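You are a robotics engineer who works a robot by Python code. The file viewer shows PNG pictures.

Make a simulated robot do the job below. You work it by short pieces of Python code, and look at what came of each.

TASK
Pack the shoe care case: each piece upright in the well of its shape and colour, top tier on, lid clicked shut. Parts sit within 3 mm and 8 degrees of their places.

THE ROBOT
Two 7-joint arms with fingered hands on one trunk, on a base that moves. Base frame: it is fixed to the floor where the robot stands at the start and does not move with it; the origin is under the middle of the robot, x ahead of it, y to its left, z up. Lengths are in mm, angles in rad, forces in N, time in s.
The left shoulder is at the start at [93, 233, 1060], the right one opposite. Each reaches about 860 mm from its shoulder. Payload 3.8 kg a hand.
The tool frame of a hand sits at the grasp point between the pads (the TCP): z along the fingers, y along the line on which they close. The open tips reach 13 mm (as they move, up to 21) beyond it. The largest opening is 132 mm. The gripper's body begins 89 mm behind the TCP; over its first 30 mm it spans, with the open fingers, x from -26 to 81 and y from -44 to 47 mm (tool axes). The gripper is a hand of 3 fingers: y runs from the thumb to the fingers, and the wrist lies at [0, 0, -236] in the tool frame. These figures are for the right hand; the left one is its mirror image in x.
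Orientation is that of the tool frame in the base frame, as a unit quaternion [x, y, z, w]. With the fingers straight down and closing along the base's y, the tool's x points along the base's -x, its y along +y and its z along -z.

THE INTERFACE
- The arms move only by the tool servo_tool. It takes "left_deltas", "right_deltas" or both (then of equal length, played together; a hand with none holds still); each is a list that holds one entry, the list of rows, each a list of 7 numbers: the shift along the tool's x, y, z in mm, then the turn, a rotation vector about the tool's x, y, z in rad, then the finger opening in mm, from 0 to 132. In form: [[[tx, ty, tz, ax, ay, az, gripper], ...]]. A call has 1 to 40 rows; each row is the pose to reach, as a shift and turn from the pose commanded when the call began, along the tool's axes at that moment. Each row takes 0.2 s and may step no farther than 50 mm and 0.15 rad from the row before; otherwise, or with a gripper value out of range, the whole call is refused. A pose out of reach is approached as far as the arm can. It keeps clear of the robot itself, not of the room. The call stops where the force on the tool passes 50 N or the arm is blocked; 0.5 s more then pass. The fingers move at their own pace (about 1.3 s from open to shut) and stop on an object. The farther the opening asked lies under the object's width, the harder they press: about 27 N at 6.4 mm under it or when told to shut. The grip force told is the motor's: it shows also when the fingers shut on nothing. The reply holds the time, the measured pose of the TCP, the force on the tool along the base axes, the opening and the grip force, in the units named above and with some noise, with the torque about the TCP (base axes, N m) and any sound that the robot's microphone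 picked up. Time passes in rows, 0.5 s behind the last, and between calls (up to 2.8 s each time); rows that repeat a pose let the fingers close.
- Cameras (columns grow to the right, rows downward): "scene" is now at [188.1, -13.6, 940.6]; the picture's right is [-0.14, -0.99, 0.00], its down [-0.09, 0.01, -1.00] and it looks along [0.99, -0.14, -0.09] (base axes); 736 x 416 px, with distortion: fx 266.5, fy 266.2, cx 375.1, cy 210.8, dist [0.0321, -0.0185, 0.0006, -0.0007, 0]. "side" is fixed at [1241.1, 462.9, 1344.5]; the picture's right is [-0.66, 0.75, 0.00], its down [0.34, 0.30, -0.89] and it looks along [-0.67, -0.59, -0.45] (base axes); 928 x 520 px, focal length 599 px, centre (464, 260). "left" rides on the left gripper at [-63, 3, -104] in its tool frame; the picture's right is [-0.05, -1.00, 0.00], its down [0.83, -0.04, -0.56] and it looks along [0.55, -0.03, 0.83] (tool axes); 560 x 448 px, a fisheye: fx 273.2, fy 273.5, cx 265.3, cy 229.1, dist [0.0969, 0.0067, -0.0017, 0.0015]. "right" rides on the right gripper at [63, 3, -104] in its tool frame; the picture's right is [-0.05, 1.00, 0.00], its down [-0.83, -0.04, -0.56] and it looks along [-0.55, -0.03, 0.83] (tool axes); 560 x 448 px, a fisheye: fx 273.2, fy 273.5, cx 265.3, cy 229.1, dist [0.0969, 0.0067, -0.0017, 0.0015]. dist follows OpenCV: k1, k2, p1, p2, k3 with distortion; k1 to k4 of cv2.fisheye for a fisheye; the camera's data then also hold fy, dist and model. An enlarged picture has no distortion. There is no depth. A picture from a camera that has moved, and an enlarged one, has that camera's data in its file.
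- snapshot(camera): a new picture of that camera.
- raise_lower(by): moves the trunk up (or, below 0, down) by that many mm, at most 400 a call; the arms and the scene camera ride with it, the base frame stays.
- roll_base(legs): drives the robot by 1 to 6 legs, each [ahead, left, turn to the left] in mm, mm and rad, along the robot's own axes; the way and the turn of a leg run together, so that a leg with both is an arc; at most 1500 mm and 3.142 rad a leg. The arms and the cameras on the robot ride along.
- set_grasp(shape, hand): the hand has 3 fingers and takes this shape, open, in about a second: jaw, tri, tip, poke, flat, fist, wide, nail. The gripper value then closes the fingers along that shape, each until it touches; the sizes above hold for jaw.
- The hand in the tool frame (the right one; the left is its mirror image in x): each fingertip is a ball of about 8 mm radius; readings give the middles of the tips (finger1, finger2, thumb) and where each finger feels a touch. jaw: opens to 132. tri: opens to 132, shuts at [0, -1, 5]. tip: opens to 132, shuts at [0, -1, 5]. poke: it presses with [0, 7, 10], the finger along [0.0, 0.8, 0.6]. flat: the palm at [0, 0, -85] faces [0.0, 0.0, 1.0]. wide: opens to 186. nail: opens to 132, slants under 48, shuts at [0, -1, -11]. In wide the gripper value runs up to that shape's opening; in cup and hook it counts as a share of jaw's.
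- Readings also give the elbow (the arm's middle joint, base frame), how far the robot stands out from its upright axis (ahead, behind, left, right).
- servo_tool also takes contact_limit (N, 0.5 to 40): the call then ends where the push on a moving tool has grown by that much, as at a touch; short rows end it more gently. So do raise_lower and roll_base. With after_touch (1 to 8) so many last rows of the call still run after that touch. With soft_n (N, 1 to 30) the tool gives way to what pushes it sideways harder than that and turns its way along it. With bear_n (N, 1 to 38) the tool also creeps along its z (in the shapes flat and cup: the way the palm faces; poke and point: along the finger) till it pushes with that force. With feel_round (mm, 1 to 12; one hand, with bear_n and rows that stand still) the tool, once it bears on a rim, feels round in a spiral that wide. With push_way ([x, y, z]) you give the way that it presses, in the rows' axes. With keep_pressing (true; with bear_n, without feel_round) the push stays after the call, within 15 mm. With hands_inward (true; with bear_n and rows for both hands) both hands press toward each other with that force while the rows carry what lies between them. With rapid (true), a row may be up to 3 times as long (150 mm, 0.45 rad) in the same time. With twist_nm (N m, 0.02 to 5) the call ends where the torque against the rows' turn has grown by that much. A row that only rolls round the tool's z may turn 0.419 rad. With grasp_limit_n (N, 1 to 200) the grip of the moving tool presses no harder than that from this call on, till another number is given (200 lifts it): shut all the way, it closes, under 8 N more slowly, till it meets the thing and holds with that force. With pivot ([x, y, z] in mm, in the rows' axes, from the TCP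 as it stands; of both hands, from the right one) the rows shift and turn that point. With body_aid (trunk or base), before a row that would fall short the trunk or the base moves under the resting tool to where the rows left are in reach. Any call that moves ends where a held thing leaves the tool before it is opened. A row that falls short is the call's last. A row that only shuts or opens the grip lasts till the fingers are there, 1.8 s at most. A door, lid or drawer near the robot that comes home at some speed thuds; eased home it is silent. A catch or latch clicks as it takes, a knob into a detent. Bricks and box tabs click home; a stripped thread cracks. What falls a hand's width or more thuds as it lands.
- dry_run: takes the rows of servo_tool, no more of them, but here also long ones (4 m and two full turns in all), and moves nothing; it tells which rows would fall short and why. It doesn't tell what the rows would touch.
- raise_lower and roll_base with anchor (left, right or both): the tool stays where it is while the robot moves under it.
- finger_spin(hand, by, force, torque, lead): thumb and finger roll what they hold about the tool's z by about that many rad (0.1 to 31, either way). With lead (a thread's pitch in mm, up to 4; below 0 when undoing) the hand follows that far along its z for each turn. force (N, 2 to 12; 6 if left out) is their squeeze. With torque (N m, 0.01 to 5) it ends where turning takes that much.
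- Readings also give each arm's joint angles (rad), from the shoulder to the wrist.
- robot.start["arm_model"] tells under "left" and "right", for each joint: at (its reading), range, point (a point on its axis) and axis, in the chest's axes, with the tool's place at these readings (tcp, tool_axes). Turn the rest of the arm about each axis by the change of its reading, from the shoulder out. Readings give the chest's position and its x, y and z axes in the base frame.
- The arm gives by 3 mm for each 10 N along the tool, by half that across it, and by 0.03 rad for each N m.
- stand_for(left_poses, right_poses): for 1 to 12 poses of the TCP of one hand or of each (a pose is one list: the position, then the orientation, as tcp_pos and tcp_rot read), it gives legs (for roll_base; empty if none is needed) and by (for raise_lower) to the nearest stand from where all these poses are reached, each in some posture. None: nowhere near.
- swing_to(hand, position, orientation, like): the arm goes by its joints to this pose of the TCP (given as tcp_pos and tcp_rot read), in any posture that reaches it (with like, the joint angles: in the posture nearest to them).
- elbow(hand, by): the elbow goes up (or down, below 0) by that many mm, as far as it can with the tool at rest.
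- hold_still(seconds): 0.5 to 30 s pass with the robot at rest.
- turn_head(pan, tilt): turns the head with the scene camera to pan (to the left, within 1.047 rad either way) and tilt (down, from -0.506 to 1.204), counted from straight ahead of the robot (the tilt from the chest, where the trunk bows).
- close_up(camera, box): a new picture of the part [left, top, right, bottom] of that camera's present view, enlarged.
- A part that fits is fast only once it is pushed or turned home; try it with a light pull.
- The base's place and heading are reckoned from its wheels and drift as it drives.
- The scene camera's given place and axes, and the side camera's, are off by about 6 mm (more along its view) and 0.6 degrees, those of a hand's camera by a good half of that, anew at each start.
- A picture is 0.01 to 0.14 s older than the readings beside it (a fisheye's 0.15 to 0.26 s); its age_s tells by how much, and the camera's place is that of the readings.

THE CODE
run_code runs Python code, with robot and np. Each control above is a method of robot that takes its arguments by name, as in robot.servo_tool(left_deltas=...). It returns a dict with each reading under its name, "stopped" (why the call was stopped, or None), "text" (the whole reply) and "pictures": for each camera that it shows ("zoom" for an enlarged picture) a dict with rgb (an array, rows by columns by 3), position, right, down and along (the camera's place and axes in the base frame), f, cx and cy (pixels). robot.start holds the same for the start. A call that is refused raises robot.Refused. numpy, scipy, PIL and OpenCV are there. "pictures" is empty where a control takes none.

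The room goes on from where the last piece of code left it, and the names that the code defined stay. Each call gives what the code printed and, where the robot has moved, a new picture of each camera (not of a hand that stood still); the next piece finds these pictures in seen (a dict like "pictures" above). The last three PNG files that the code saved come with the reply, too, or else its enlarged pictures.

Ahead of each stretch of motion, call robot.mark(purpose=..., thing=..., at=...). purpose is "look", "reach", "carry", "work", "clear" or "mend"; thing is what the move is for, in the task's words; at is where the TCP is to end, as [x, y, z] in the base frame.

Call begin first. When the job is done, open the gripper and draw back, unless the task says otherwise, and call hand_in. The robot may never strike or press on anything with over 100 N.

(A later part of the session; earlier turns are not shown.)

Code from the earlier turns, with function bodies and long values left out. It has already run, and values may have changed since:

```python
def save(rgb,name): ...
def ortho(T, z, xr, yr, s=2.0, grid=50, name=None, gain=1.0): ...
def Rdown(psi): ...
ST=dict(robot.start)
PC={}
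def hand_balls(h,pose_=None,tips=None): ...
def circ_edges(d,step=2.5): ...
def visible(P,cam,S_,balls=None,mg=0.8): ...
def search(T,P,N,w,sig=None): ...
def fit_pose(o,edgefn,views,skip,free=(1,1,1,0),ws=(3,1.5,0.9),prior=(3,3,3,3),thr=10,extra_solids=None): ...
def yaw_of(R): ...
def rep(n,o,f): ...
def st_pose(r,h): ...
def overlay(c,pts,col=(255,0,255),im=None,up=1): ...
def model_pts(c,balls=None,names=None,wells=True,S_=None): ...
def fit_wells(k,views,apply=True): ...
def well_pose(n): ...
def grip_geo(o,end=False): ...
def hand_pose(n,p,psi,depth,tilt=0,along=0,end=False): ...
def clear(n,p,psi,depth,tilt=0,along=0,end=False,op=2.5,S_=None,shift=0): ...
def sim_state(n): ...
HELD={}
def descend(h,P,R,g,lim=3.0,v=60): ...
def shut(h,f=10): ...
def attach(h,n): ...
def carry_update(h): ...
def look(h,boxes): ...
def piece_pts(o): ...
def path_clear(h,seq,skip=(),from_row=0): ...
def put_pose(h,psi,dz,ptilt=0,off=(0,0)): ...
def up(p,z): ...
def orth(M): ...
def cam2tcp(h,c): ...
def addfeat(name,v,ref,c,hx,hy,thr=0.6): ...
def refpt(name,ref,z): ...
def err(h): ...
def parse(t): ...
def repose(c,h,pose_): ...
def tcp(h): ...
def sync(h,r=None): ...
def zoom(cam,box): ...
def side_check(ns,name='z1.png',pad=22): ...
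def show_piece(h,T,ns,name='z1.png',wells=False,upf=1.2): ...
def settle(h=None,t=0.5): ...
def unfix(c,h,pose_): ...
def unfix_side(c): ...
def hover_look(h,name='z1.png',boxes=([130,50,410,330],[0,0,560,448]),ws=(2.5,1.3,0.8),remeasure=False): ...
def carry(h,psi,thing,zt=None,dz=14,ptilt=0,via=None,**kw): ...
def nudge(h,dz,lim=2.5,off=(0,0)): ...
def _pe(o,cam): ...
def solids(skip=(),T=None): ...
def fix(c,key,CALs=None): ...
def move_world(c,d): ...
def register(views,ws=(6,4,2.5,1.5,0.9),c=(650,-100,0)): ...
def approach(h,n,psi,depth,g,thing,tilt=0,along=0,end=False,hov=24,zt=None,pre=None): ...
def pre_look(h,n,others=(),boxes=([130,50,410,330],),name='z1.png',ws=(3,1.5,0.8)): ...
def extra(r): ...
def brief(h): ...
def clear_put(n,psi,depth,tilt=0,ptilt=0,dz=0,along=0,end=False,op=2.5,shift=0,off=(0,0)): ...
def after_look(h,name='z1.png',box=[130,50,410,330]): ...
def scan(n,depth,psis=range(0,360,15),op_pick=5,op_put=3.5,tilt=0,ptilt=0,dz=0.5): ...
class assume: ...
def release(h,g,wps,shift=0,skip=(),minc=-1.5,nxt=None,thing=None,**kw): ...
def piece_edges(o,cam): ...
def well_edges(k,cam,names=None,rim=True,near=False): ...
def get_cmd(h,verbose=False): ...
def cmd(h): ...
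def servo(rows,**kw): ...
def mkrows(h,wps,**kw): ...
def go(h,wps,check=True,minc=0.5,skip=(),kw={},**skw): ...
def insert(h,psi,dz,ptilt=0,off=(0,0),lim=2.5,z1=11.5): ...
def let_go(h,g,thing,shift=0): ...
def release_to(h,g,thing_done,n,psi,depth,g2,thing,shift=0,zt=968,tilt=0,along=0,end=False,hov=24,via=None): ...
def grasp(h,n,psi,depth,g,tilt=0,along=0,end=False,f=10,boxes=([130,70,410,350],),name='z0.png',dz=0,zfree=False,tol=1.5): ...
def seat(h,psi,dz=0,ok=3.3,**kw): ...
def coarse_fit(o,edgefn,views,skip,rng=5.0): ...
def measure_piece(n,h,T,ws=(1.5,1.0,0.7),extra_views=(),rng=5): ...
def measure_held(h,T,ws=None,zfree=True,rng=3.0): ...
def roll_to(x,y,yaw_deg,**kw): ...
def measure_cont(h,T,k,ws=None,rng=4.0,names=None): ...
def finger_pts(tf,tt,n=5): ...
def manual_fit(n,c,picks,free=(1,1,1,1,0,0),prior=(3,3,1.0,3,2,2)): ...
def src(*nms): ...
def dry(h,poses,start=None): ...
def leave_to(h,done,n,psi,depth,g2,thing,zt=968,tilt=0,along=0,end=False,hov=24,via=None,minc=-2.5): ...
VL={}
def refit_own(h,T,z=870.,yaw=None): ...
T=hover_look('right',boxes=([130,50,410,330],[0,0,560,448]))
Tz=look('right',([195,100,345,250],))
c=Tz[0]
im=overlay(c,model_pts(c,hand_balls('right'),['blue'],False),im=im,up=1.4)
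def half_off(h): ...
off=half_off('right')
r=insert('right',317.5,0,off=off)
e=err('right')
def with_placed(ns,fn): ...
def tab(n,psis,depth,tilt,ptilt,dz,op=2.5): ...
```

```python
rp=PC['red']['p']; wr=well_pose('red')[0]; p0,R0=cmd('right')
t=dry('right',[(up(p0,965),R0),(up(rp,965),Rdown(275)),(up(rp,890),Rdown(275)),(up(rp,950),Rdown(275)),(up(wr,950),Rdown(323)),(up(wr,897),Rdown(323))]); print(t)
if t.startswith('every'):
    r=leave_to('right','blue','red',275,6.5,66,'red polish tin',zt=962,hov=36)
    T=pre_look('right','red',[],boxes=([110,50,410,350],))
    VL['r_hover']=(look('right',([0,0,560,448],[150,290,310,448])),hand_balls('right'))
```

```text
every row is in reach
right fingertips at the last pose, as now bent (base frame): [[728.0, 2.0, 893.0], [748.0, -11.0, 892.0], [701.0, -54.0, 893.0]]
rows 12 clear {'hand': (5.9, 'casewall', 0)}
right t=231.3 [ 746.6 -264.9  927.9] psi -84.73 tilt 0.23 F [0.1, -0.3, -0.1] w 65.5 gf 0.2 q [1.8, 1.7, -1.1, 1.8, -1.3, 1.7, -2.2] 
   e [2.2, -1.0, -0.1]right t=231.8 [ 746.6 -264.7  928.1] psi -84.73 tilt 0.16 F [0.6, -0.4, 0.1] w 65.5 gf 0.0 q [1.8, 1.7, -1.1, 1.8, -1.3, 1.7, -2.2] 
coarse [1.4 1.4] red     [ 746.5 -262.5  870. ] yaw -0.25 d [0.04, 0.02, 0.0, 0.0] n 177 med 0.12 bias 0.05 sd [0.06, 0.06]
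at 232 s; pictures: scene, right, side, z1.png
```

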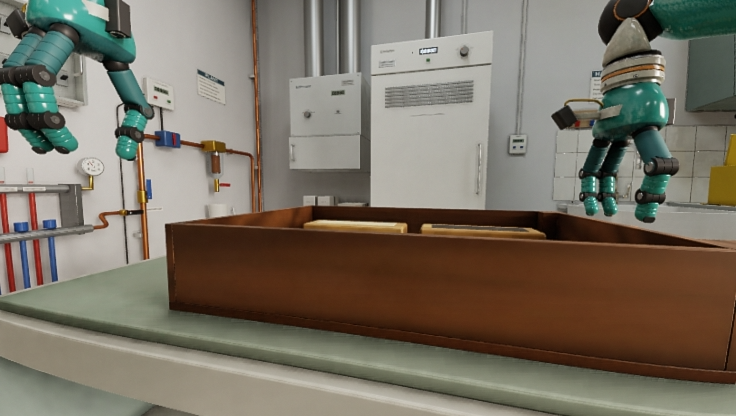

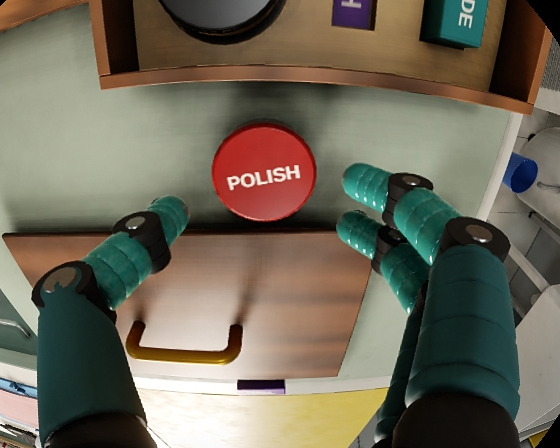

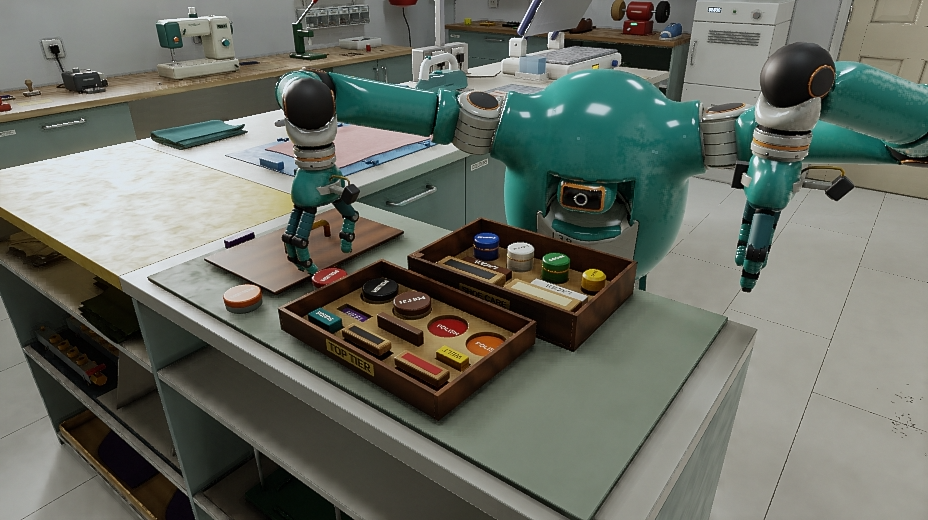

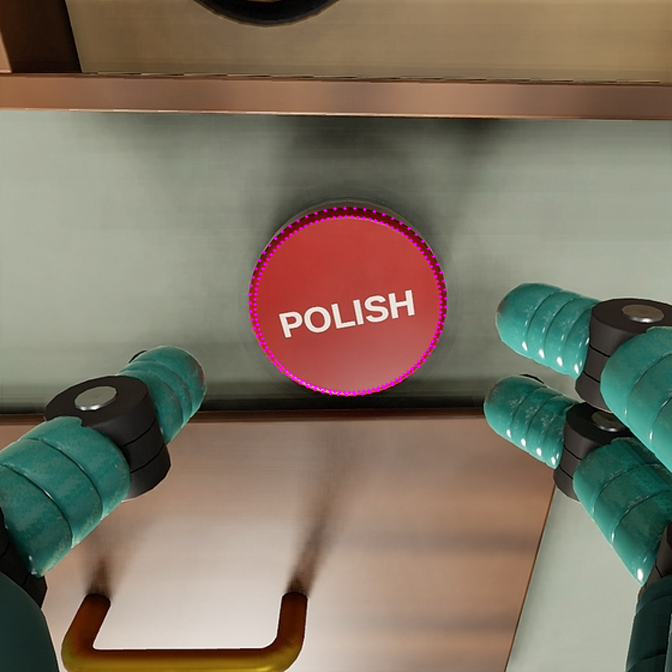

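```python
T=grasp('right','red',275,6.5,66,f=10,boxes=([140,80,400,340],),tol=1.5)
print(ST['right_touch'])
VL['r_grasp']=(look('right',([0,0,560,448],[120,320,280,448])),hand_balls('right'))
show_piece('right',T,['red'],'z0.png',upf=1.1)
```

```text
target [ 745.9 -262.5  890.5] {'f': (24.5, 'tierwall'), 't': (34.5, 'lid'), 'fZ': (7.3, 'mat'), 'tZ': (7.3, 'mat')}
right t=233.8 [ 747.2 -262.4  889.1] psi -84.73 tilt 0.11 F [-0.2, 0.1, -0.5] w 65.5 gf 0.0 q [1.8, 1.7, -1.1, 1.8, -1.4, 1.6, -2.2] 
   e [1.3, 0.1, -1.4]right t=235.3 [ 747.4 -262.4  889.3] psi -84.73 tilt 0.16 F [0.0, -0.7, -0.3] w 48.1 gf 10.2 q [1.8, 1.7, -1.1, 1.8, -1.4, 1.6, -2.2] 
   e [1.2, 0.2, -1.2]   | right_touch: [[9.9, 26.6, 5.3], [-9.3, 27.0, 4.8], [0.2, -26.9, 3.4]]
   tips [[11.7, 32.2, 4.8], [-12.0, 31.7, 5.5], [0.1, -33.0, 3.6]]
red     [ 748.1 -262.   869.9] yaw -0.25 d [-0.02, 0.08, 0.0, -0.15] n 148 med 0.11 bias -0.00 sd [0.08, 0.12, 0.18]
  score 0.76 in tool [0.3, 0.71, 19.45] rel yaw -84.48
   depth 7.3
[[9.9, 26.6, 5.3], [-9.3, 27.0, 4.8], [0.2, -26.9, 3.4]]
at 235 s; pictures: scene, right, side, z0.png
```

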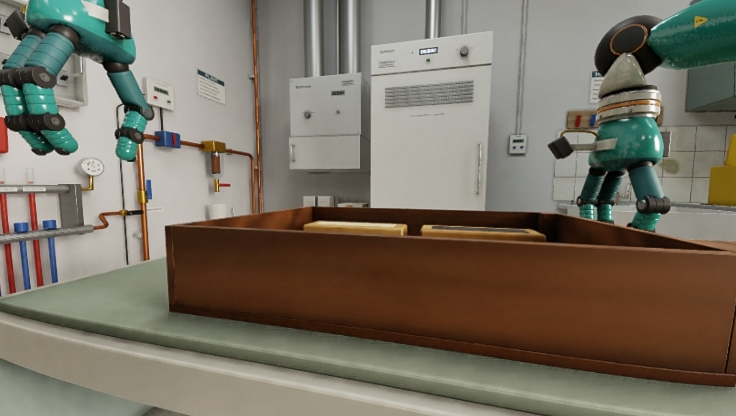

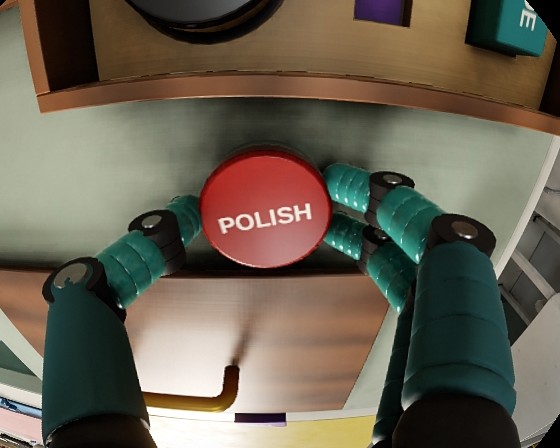

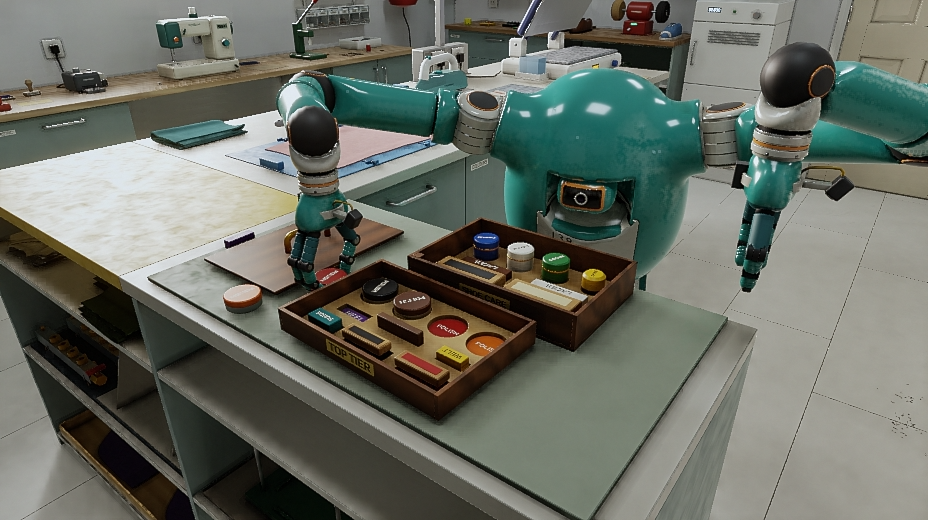

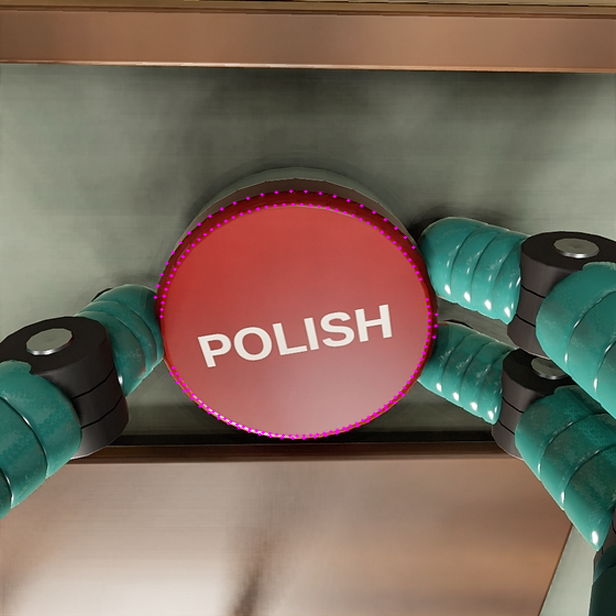

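```python
r=carry('right',324,'red polish tin',zt=950,dz=15)
T=hover_look('right',boxes=([110,40,430,360],[0,0,560,448]))
VL['red_well']=(T,hand_balls('right'))
```

```text
rows 11 clear {'hand': (12.5, 'brpol', 10), 'piece': (12.1, 'tierwall', 2)}
right t=237.8 [717.3 -28.5 912.3] psi -36.11 tilt 0.16 F [0.6, 0.3, -1.1] w 48.1 gf 10.3 q [2.0, 1.0, -1.1, 1.5, -1.5, 1.7, -2.7] 
   e [-1.6, 1.3, 0.4]   | right_touch: [[10.0, 25.5, 5.1], [-9.1, 26.9, 5.0], [-0.6, -27.4, 4.4]]
right t=238.3 [717.3 -28.4 912.5] psi -36.11 tilt 0.11 F [0.7, 0.2, -0.4] w 48.1 gf 9.4 q [2.0, 1.0, -1.1, 1.5, -1.5, 1.7, -2.7] 
score 0.68 tier    [771.  -62.2 871. ] yaw 1.37 d [0.37, 0.01, 0.22, -0.54] n 78 med 0.12 bias -0.01 sd [0.13, 0.13, 0.06, 0.21]
   own well d [-0.03, -0.16] n 21 med 0.09
  piece - well [-2.78, 0.95, 16.09] yaw 47.00
at 238 s; pictures: scene, right, side, z1.png
```

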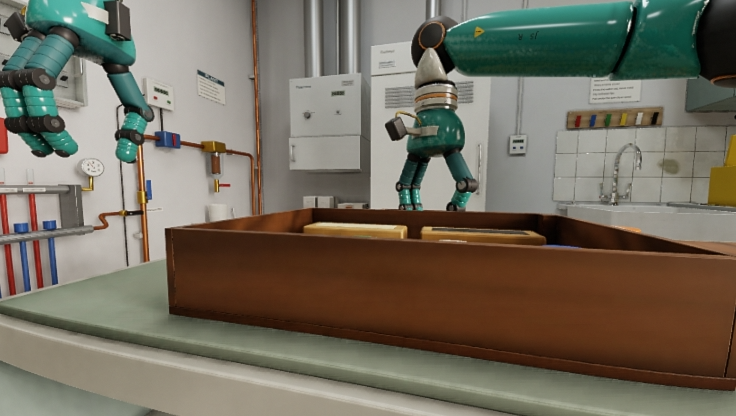

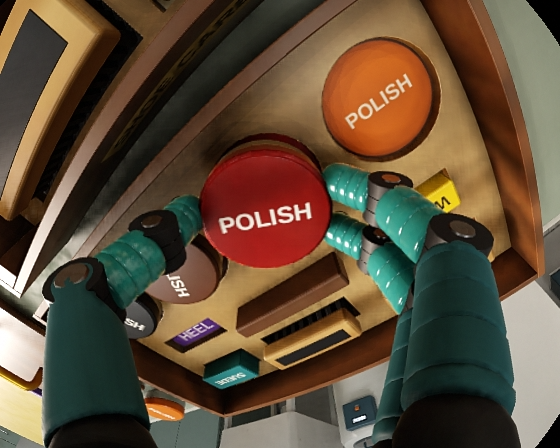

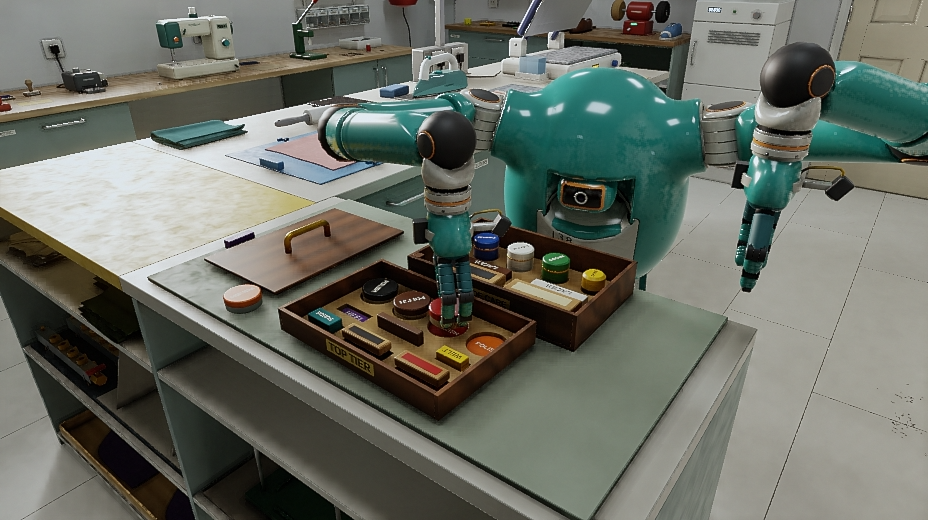

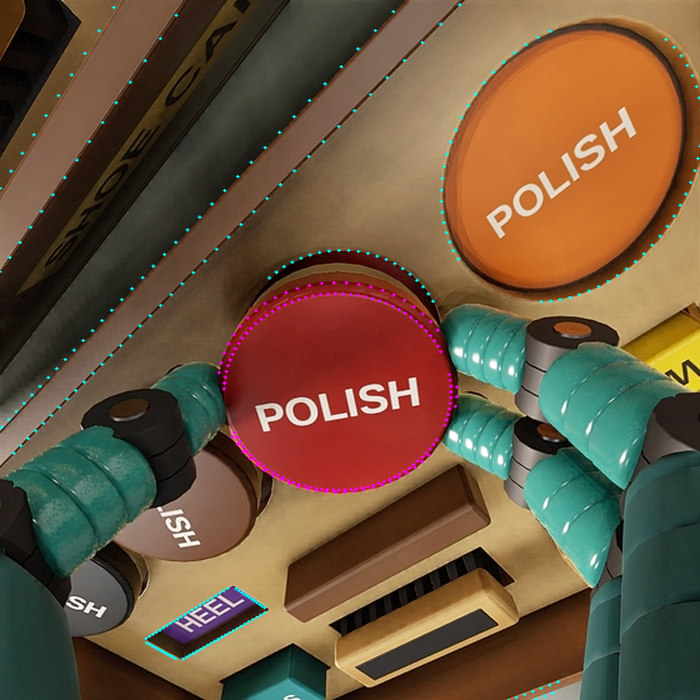

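```python
off=half_off('right'); print(off)
r=insert('right',324,0,off=off); print(r['stopped']); e=err('right')
if e[2]<3.3:
    m=let_go('right',57,'red polish tin')
side_check(['red'])
```

```text
(np.float64(0.8319142557116964), np.float64(-0.6126577551182825))
  piece - well [-2.78, 0.95, 16.09] yaw 47.00
right t=239.9 [721.  -30.1 896.4] psi -36.22 tilt 0.11 F [-0.6, 0.0, 0.5] w 48.1 gf 10.3 q [2.0, 1.0, -1.1, 1.5, -1.5, 1.7, -2.7] 
   e [0.0, -0.2, -0.0]   | right_touch: [[10.5, 27.3, 7.2], [-9.6, 26.2, 5.4], [0.9, -27.0, 3.9]]
  piece - well [0.88, -0.84, -0.01] yaw 46.90
None
  piece - well [0.88, -0.84, -0.01] yaw 46.90
right t=240.8 [720.8 -30.  896.7] psi -36.11 tilt 0.16 F [-0.2, 0.0, 0.6] w 55.5 gf 0.1 q [2.0, 1.0, -1.1, 1.5, -1.5, 1.7, -2.7] 
   e [-0.3, -0.2, 0.4]
at 241 s; pictures: scene, right, side, z1.png
```

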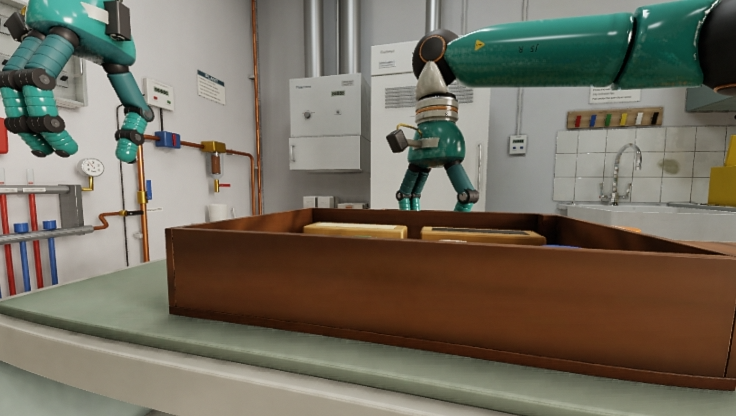

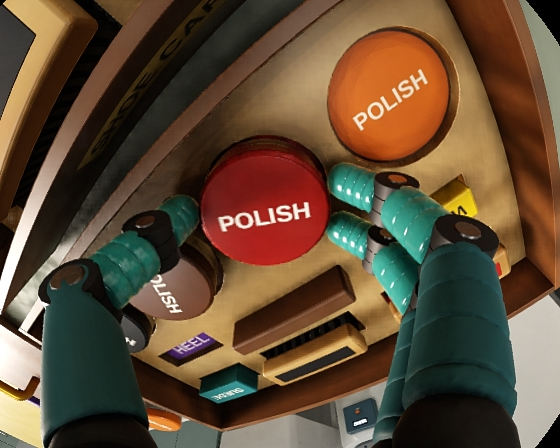

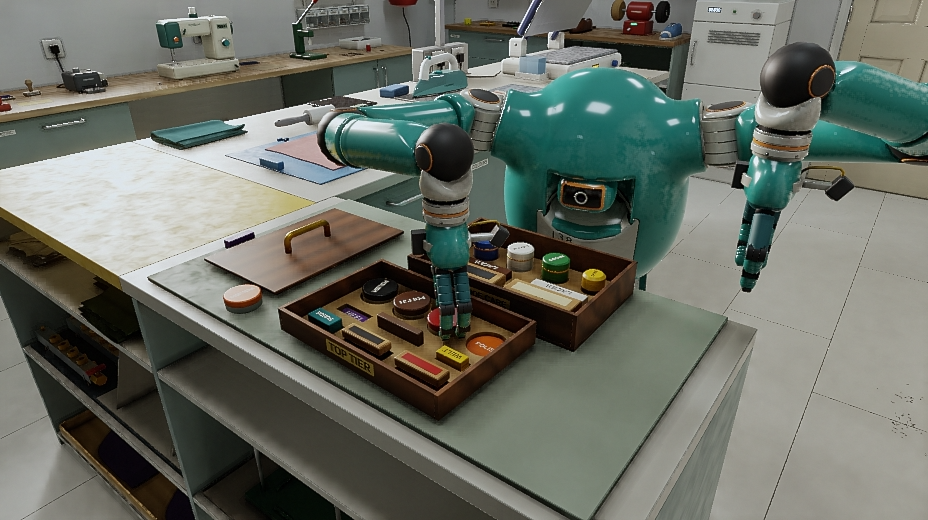

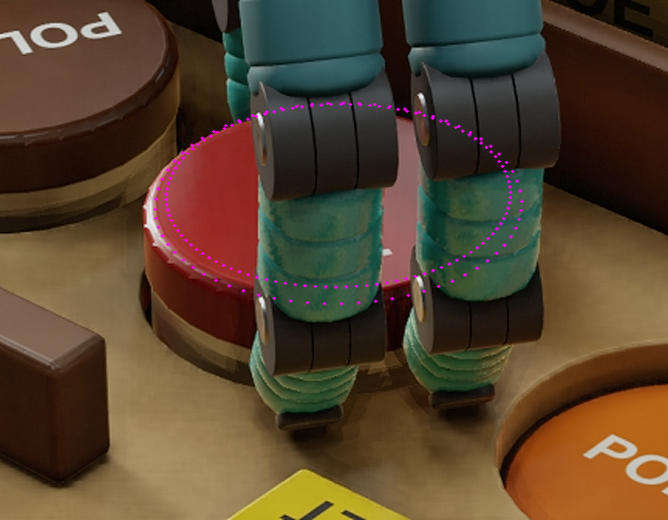

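```python
r=leave_to('right','red','orange',212,6.5,66,'orange polish tin',zt=950,hov=26)
T=pre_look('right','orange',[],boxes=([110,50,410,350],))
VL['o_hover']=(look('right',([0,0,560,448],[170,270,350,448])),hand_balls('right'))
side_check(['red'],'z2.png')
```

```text
rows 19 clear {'hand': (7.9, 'brpol', 0)}
right t=245.0 [ 869.4 -318.7  919.3] psi -147.95 tilt 0.26 F [0.4, 0.1, 0.1] w 65.7 gf 0.0 q [1.9, 1.5, -1.2, 1.1, -1.5, 1.7, -1.6] 
   e [1.5, 0.2, 1.3]right t=245.5 [ 869.3 -318.8  919.5] psi -147.84 tilt 0.26 F [0.1, -0.4, 0.4] w 65.7 gf 0.1 q [1.9, 1.5, -1.2, 1.1, -1.5, 1.7, -1.6] 
coarse [ 1.4 -0.4] orange  [ 869.5 -319.8  870. ] yaw -0.25 d [-0.14, 0.02, 0.0, 0.0] n 173 med 0.25 bias 0.22 sd [0.08, 0.07]
at 246 s; pictures: scene, right, side, z1.png, z2.png
```

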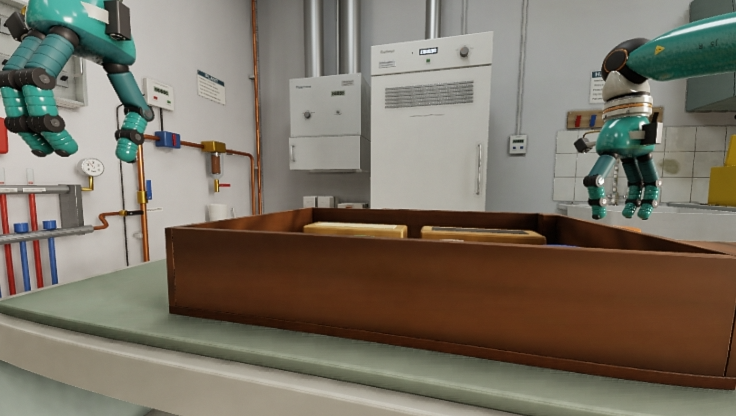

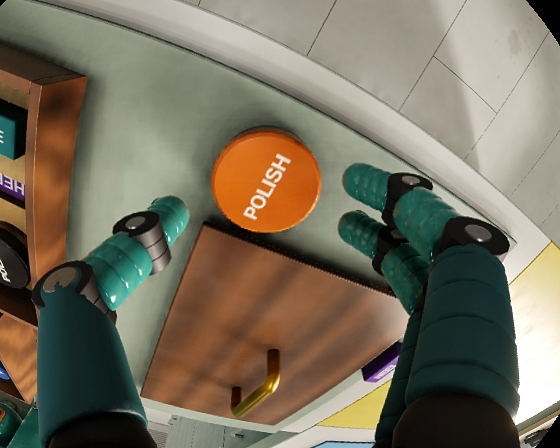

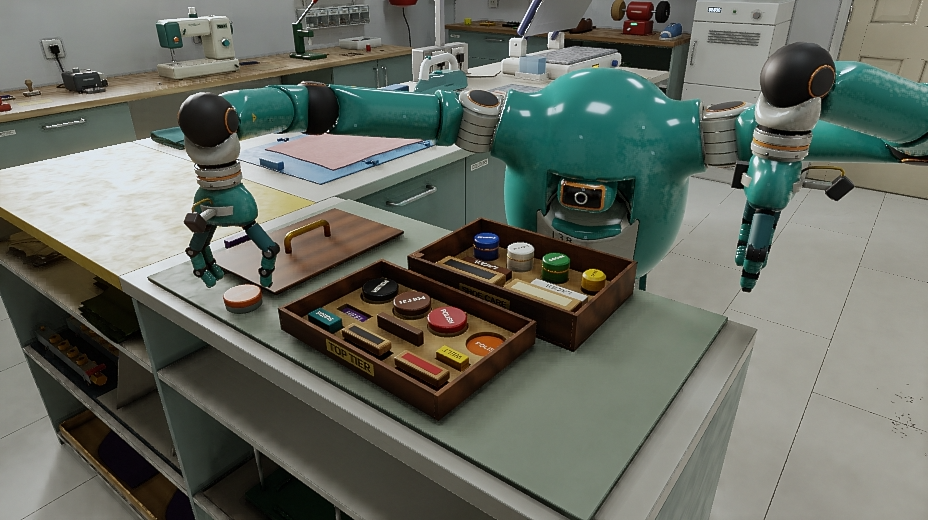

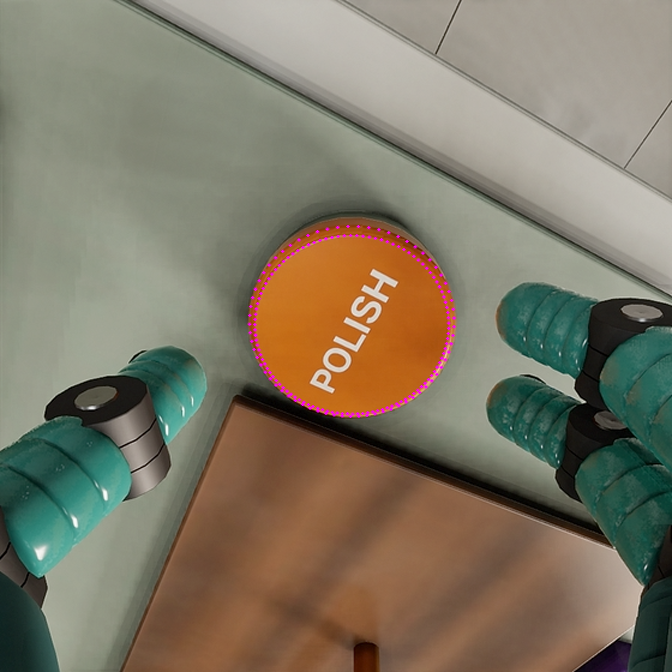

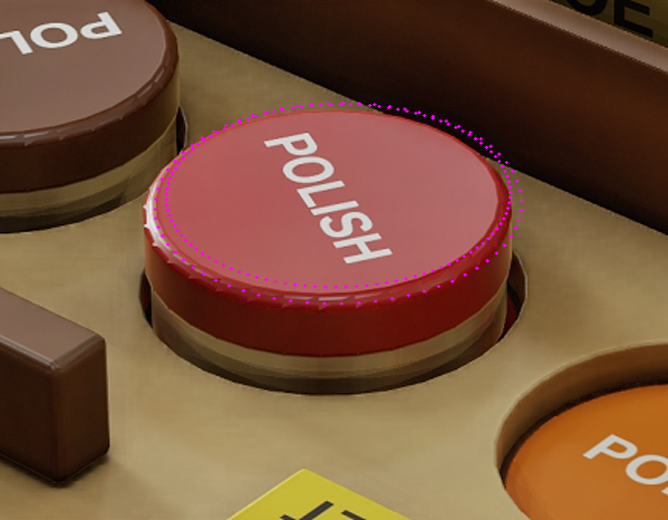

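```python
T=grasp('right','orange',212,6.3,66,f=10,boxes=([140,80,400,340],),tol=1.5)
print(ST['right_touch'])
VL['o_grasp']=(look('right',([0,0,560,448],[180,300,330,448])),hand_balls('right'))
show_piece('right',T,['orange'],'z0.png',upf=1.1)
```

```text
target [ 869.1 -319.3  890.7] {'f': (41.1, 'lid'), 't': (18.4, 'lid'), 'fZ': (7.5, 'mat'), 'tZ': (7.5, 'mat')}
right t=247.0 [ 869.1 -319.2  892. ] psi -147.84 tilt 0.26 F [-0.1, 0.2, 0.6] w 65.7 gf 0.0 q [1.8, 1.5, -1.2, 1.2, -1.5, 1.7, -1.5] 
   e [-0.0, 0.1, 1.3]right t=248.6 [ 869.3 -319.9  890.7] psi -147.84 tilt 0.26 F [0.4, 0.7, -0.1] w 48.6 gf 10.2 q [1.8, 1.5, -1.2, 1.2, -1.5, 1.7, -1.5] 
   e [0.2, -0.6, -0.0]   | right_touch: [[8.3, 27.6, 5.4], [-9.4, 27.5, 4.9], [0.2, -27.0, 4.2]]
   tips [[11.7, 32.2, 5.6], [-12.1, 31.8, 5.5], [-0.3, -32.1, 3.9]]
orange  [ 870.2 -320.7  870.9] yaw -0.25 d [0.32, 0.29, 0.0, 0.92] n 133 med 0.14 bias 0.04 sd [0.11, 0.09, 0.19]
  score 0.66 in tool [0.39, 1.25, 19.77] rel yaw -147.59
   depth 6.9
[[8.3, 27.6, 5.4], [-9.4, 27.5, 4.9], [0.2, -27.0, 4.2]]
at 249 s; pictures: scene, right, side, z0.png
```

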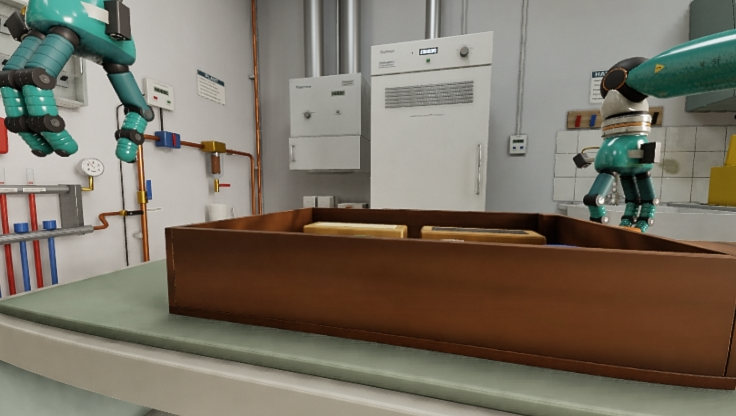

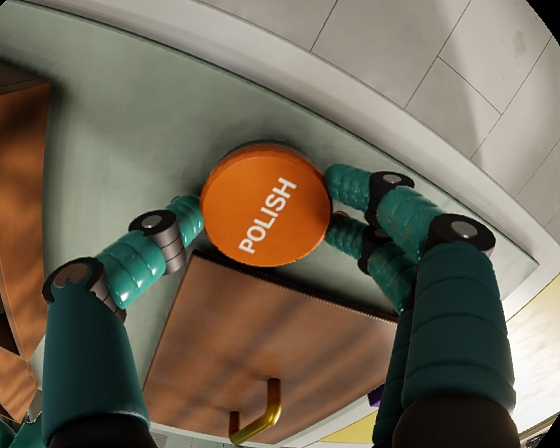

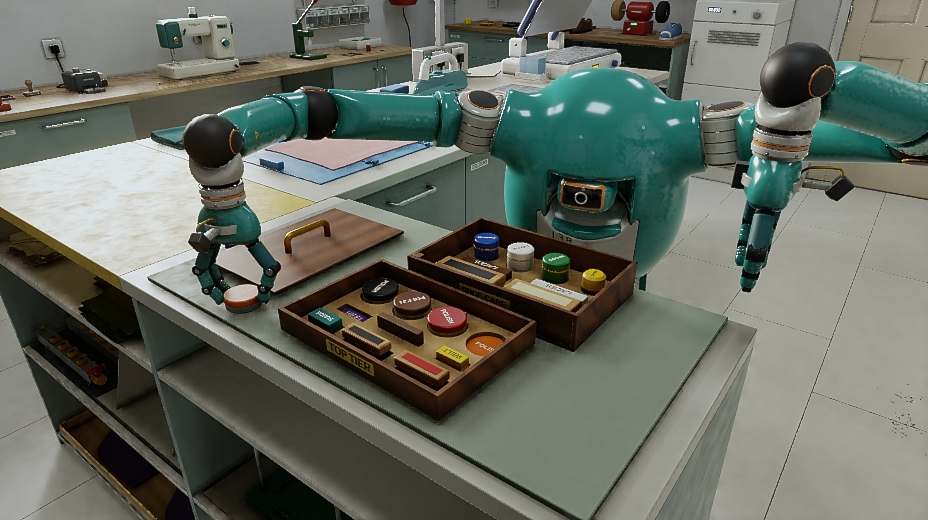

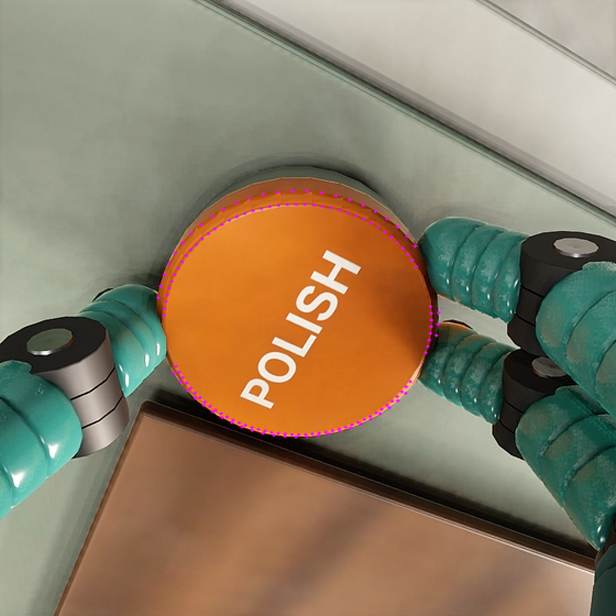

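```python
r=carry('right',231,'orange polish tin',zt=950,dz=16,ptilt=2.5)
T=hover_look('right',boxes=([110,40,430,360],[0,0,560,448]))
VL['orange_well']=(T,hand_balls('right'))
```

```text
rows 15 clear {'hand': (7.4, 'tierwall', 14), 'piece': (11.4, 'tierwall', 14)}
right t=252.0 [717.4  42.2 912.2] psi -129.08 tilt 2.57 F [-0.4, -0.3, -0.5] w 48.6 gf 9.8 q [2.0, 0.8, -1.2, 1.3, -1.5, 1.7, -1.1] 
   e [-0.6, 0.8, -0.6]   | right_touch: [[9.5, 27.3, 5.2], [-10.0, 27.1, 4.9], [0.1, -27.1, 4.4]]
right t=252.5 [717.5  42.  912.3] psi -129.03 tilt 2.72 F [0.3, 0.7, 0.0] w 48.6 gf 9.6 q [2.0, 0.8, -1.2, 1.3, -1.5, 1.7, -1.1] 
score 0.80 tier    [771.6 -62.4 870. ] yaw 1.37 d [0.06, -0.06, -0.0, -0.04] n 24 med 0.09 bias -0.01 sd [0.48, 0.3, 0.25, 0.59]
   own well d [0.0, -0.02] n 24 med 0.10
  piece - well [-1.15, 0.73, 16.53] yaw 17.22
at 252 s; pictures: scene, right, side, z1.png
```

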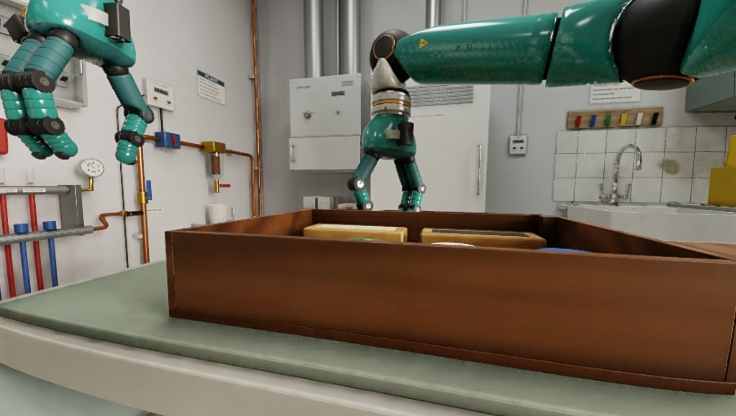

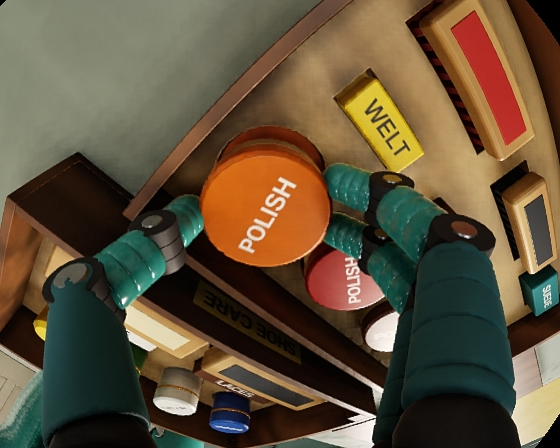

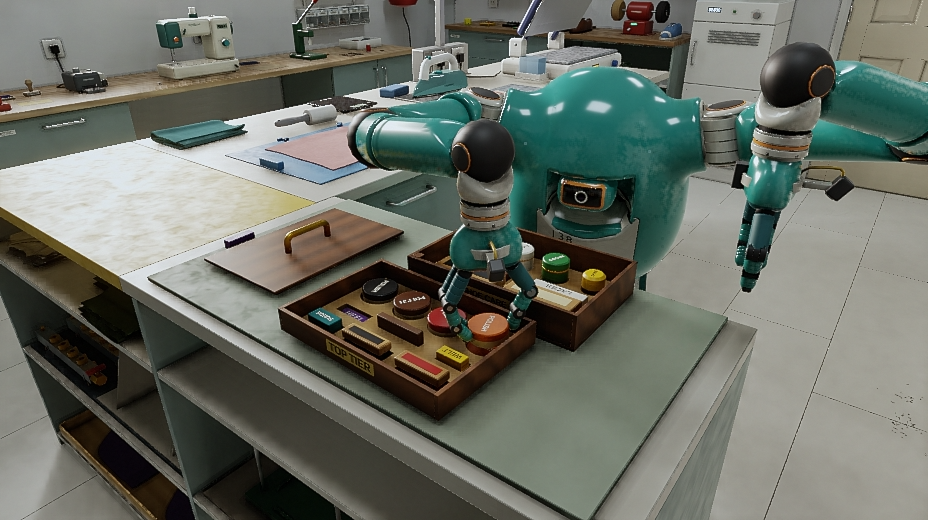

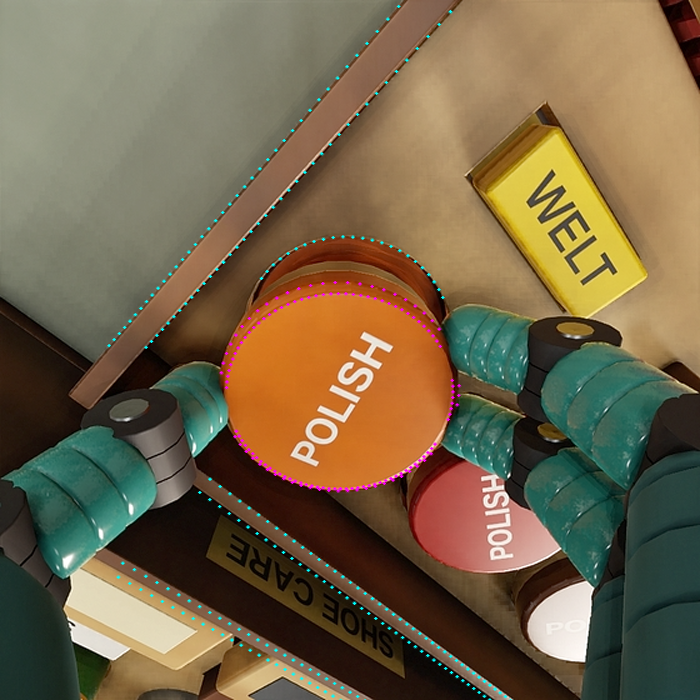

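```python
off=half_off('right'); print(off)
r=insert('right',231,1.0,ptilt=2.5,off=off); print(r['stopped']); e=err('right')
if e[2]<3.3:
    m=let_go('right',56.5,'orange polish tin')
side_check(['orange'])
```

```text
(np.float64(0.15593622959599193), np.float64(-0.14248157339126846))
  piece - well [-1.15, 0.73, 16.53] yaw 17.22
right t=254.4 [719.3  41.6 897.3] psi -128.92 tilt 2.52 F [0.4, -0.2, 0.4] w 48.7 gf 9.6 q [2.1, 0.8, -1.2, 1.3, -1.5, 1.7, -1.1] STOP: stopped in row 6 (right hand): the force on the tool changed by as much as was asked; the 
   | right_touch: [[8.5, 27.9, 5.3], [-11.0, 26.7, 4.9], [-0.4, -26.7, 4.2]]
  piece - well [0.68, 0.22, 1.53] yaw 17.32
stopped in row 6 (right hand): the force on the tool changed by as much as was asked; the commanded pose now lies on the row's line, as far along as the tool got
  piece - well [0.68, 0.22, 1.53] yaw 17.32
right t=255.4 [719.2  41.7 897.4] psi -128.92 tilt 2.52 F [0.0, 0.8, 0.5] w 55.1 gf 0.0 q [2.1, 0.8, -1.2, 1.3, -1.5, 1.7, -1.1] 
   e [0.5, 0.3, -0.8]   | right_touch: [[14.0, 36.5, 14.1], -, -]
at 255 s; pictures: scene, right, side, z1.png
```

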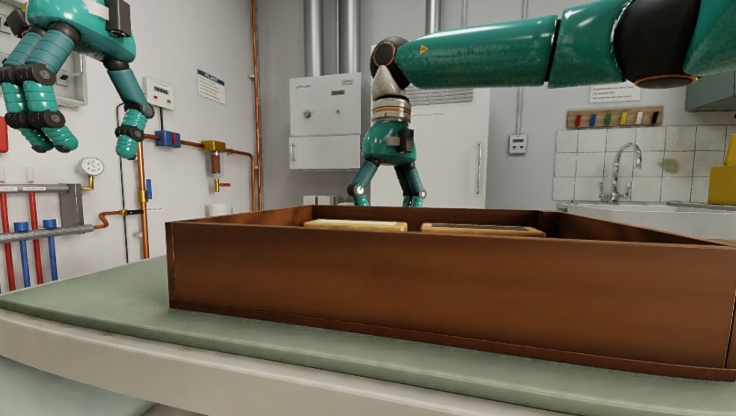

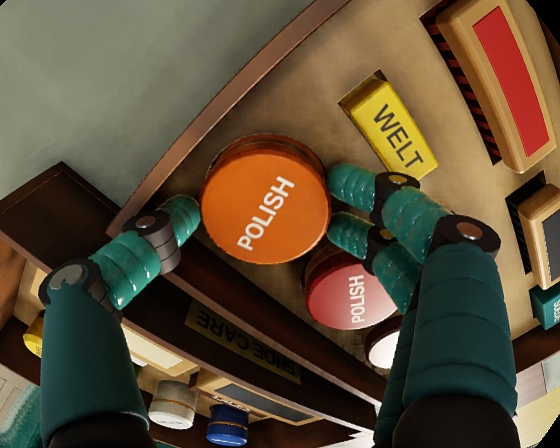

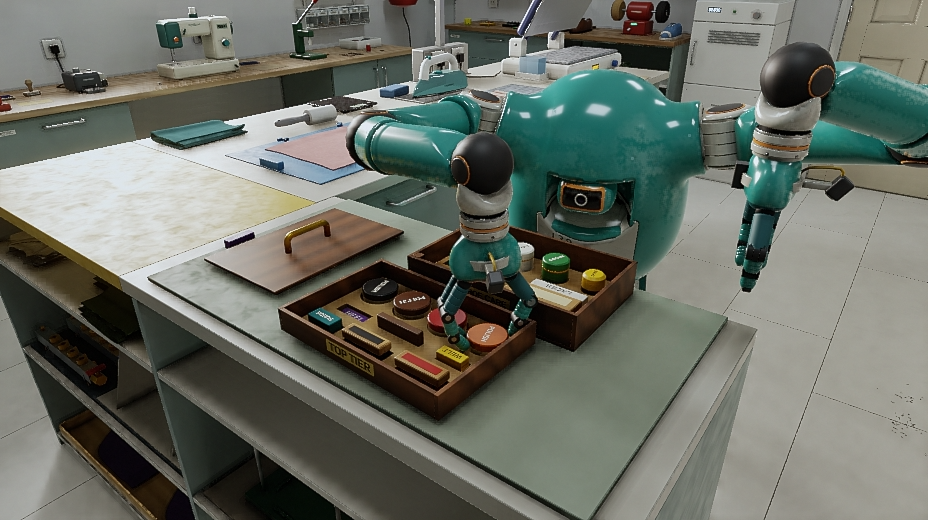

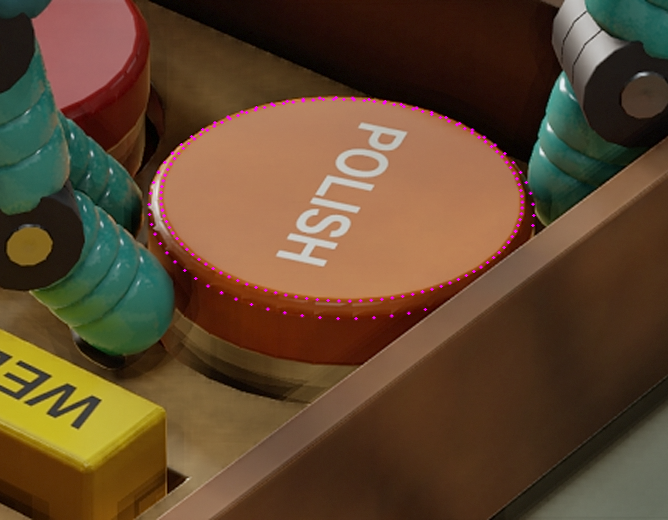

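```python
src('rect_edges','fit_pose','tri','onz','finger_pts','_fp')
ims=[]
for k,i in (('w_hover',0),('w_grasp',0),('b_hover',1)):
    c=VL[k][0][i]; ims.append(ortho(c,880,(700,850),(-560,-480),s=5,grid=20))
save(np.hstack(ims),'z1.png')
```

```text
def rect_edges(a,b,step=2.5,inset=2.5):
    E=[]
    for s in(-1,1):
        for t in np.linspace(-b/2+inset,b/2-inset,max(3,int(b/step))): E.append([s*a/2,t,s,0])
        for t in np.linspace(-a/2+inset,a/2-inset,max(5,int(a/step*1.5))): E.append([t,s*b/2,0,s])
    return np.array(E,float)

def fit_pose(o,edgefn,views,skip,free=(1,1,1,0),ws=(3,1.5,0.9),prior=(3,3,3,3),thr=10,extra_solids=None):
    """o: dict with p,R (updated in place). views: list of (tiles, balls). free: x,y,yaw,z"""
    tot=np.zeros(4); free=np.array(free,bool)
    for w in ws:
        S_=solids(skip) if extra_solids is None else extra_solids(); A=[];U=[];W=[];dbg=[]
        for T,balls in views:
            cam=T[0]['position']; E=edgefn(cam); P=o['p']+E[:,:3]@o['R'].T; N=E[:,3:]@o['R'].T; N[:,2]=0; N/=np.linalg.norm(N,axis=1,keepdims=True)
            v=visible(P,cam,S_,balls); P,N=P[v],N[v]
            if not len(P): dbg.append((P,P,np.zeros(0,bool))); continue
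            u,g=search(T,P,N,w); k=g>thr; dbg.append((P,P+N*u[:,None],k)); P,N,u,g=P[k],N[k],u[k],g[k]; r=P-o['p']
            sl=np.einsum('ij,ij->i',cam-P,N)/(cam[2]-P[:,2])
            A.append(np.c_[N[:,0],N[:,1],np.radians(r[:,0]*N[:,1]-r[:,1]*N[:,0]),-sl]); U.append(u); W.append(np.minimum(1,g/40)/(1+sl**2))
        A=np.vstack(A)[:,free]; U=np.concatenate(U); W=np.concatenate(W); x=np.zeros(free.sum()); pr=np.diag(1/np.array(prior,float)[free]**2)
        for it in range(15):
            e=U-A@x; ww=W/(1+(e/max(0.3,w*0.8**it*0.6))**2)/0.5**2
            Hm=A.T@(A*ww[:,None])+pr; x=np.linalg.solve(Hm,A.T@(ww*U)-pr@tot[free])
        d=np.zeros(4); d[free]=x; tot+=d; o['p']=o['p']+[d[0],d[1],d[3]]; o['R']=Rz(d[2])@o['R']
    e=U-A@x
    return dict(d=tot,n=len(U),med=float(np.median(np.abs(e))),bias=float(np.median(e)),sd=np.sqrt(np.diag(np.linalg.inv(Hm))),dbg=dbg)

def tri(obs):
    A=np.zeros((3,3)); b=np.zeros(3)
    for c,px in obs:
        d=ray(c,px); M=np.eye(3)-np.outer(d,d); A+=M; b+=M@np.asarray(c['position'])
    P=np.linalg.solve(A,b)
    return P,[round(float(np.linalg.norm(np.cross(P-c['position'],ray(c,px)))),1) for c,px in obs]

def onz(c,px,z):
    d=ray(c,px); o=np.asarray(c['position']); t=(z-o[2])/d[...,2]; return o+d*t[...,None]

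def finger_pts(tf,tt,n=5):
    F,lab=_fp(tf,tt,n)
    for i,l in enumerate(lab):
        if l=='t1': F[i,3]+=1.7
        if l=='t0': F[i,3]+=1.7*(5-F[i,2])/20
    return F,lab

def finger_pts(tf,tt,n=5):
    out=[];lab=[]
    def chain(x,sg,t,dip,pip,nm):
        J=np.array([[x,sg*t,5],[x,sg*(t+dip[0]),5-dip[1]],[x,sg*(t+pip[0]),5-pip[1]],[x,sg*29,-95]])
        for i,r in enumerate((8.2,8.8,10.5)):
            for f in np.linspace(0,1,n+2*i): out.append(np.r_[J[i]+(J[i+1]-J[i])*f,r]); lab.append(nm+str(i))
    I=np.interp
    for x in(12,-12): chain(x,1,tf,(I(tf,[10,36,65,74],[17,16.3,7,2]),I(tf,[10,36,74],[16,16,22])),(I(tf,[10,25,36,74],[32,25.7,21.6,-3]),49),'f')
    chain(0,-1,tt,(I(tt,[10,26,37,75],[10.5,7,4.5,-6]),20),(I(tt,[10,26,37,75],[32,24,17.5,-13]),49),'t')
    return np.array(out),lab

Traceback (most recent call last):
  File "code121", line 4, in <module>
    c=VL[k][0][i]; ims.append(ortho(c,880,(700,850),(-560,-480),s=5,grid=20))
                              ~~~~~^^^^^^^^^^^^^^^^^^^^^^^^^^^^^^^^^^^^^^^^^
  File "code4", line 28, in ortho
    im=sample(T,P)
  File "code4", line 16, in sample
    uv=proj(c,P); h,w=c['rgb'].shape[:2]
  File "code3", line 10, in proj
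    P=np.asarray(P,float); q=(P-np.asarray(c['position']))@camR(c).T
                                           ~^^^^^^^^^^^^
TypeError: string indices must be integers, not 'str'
at 255 s; pictures: none, as the robot has not moved
```

```python
ims=[]
for k,i in (('w_hover',0),('w_grasp',0),('b_hover',1)):
    c=VL[k][0]; ims.append(ortho([c[i]]+c,880,(700,850),(-560,-480),s=5,grid=20))
save(np.hstack(ims),'z1.png')
for k in VL: print(k, VL[k][0][0]['position'])
```

```text
w_hover [ 929.8 -478.2 1033.2]
w_grasp [ 935.7 -475.6 1005. ]
white_well [ 553.5  -34.5 1024.7]
b_hover [ 917.1 -354.9 1034.8]
b_grasp [ 917.8 -353.4 1005.5]
blue_well [ 470.3  -86.6 1027.4]
blue_well2 [ 470.3  -86.6 1027.4]
r_hover [ 745.4 -207.  1025.8]
r_grasp [ 746.2 -204.7  987. ]
red_well [ 673.2    9.  1010.1]
o_hover [ 920.9 -291.6 1016.8]
o_grasp [ 920.9 -292.7  988. ]
orange_well [ 760.8   81.5 1009.4]
at 255 s; pictures: z1.png
```

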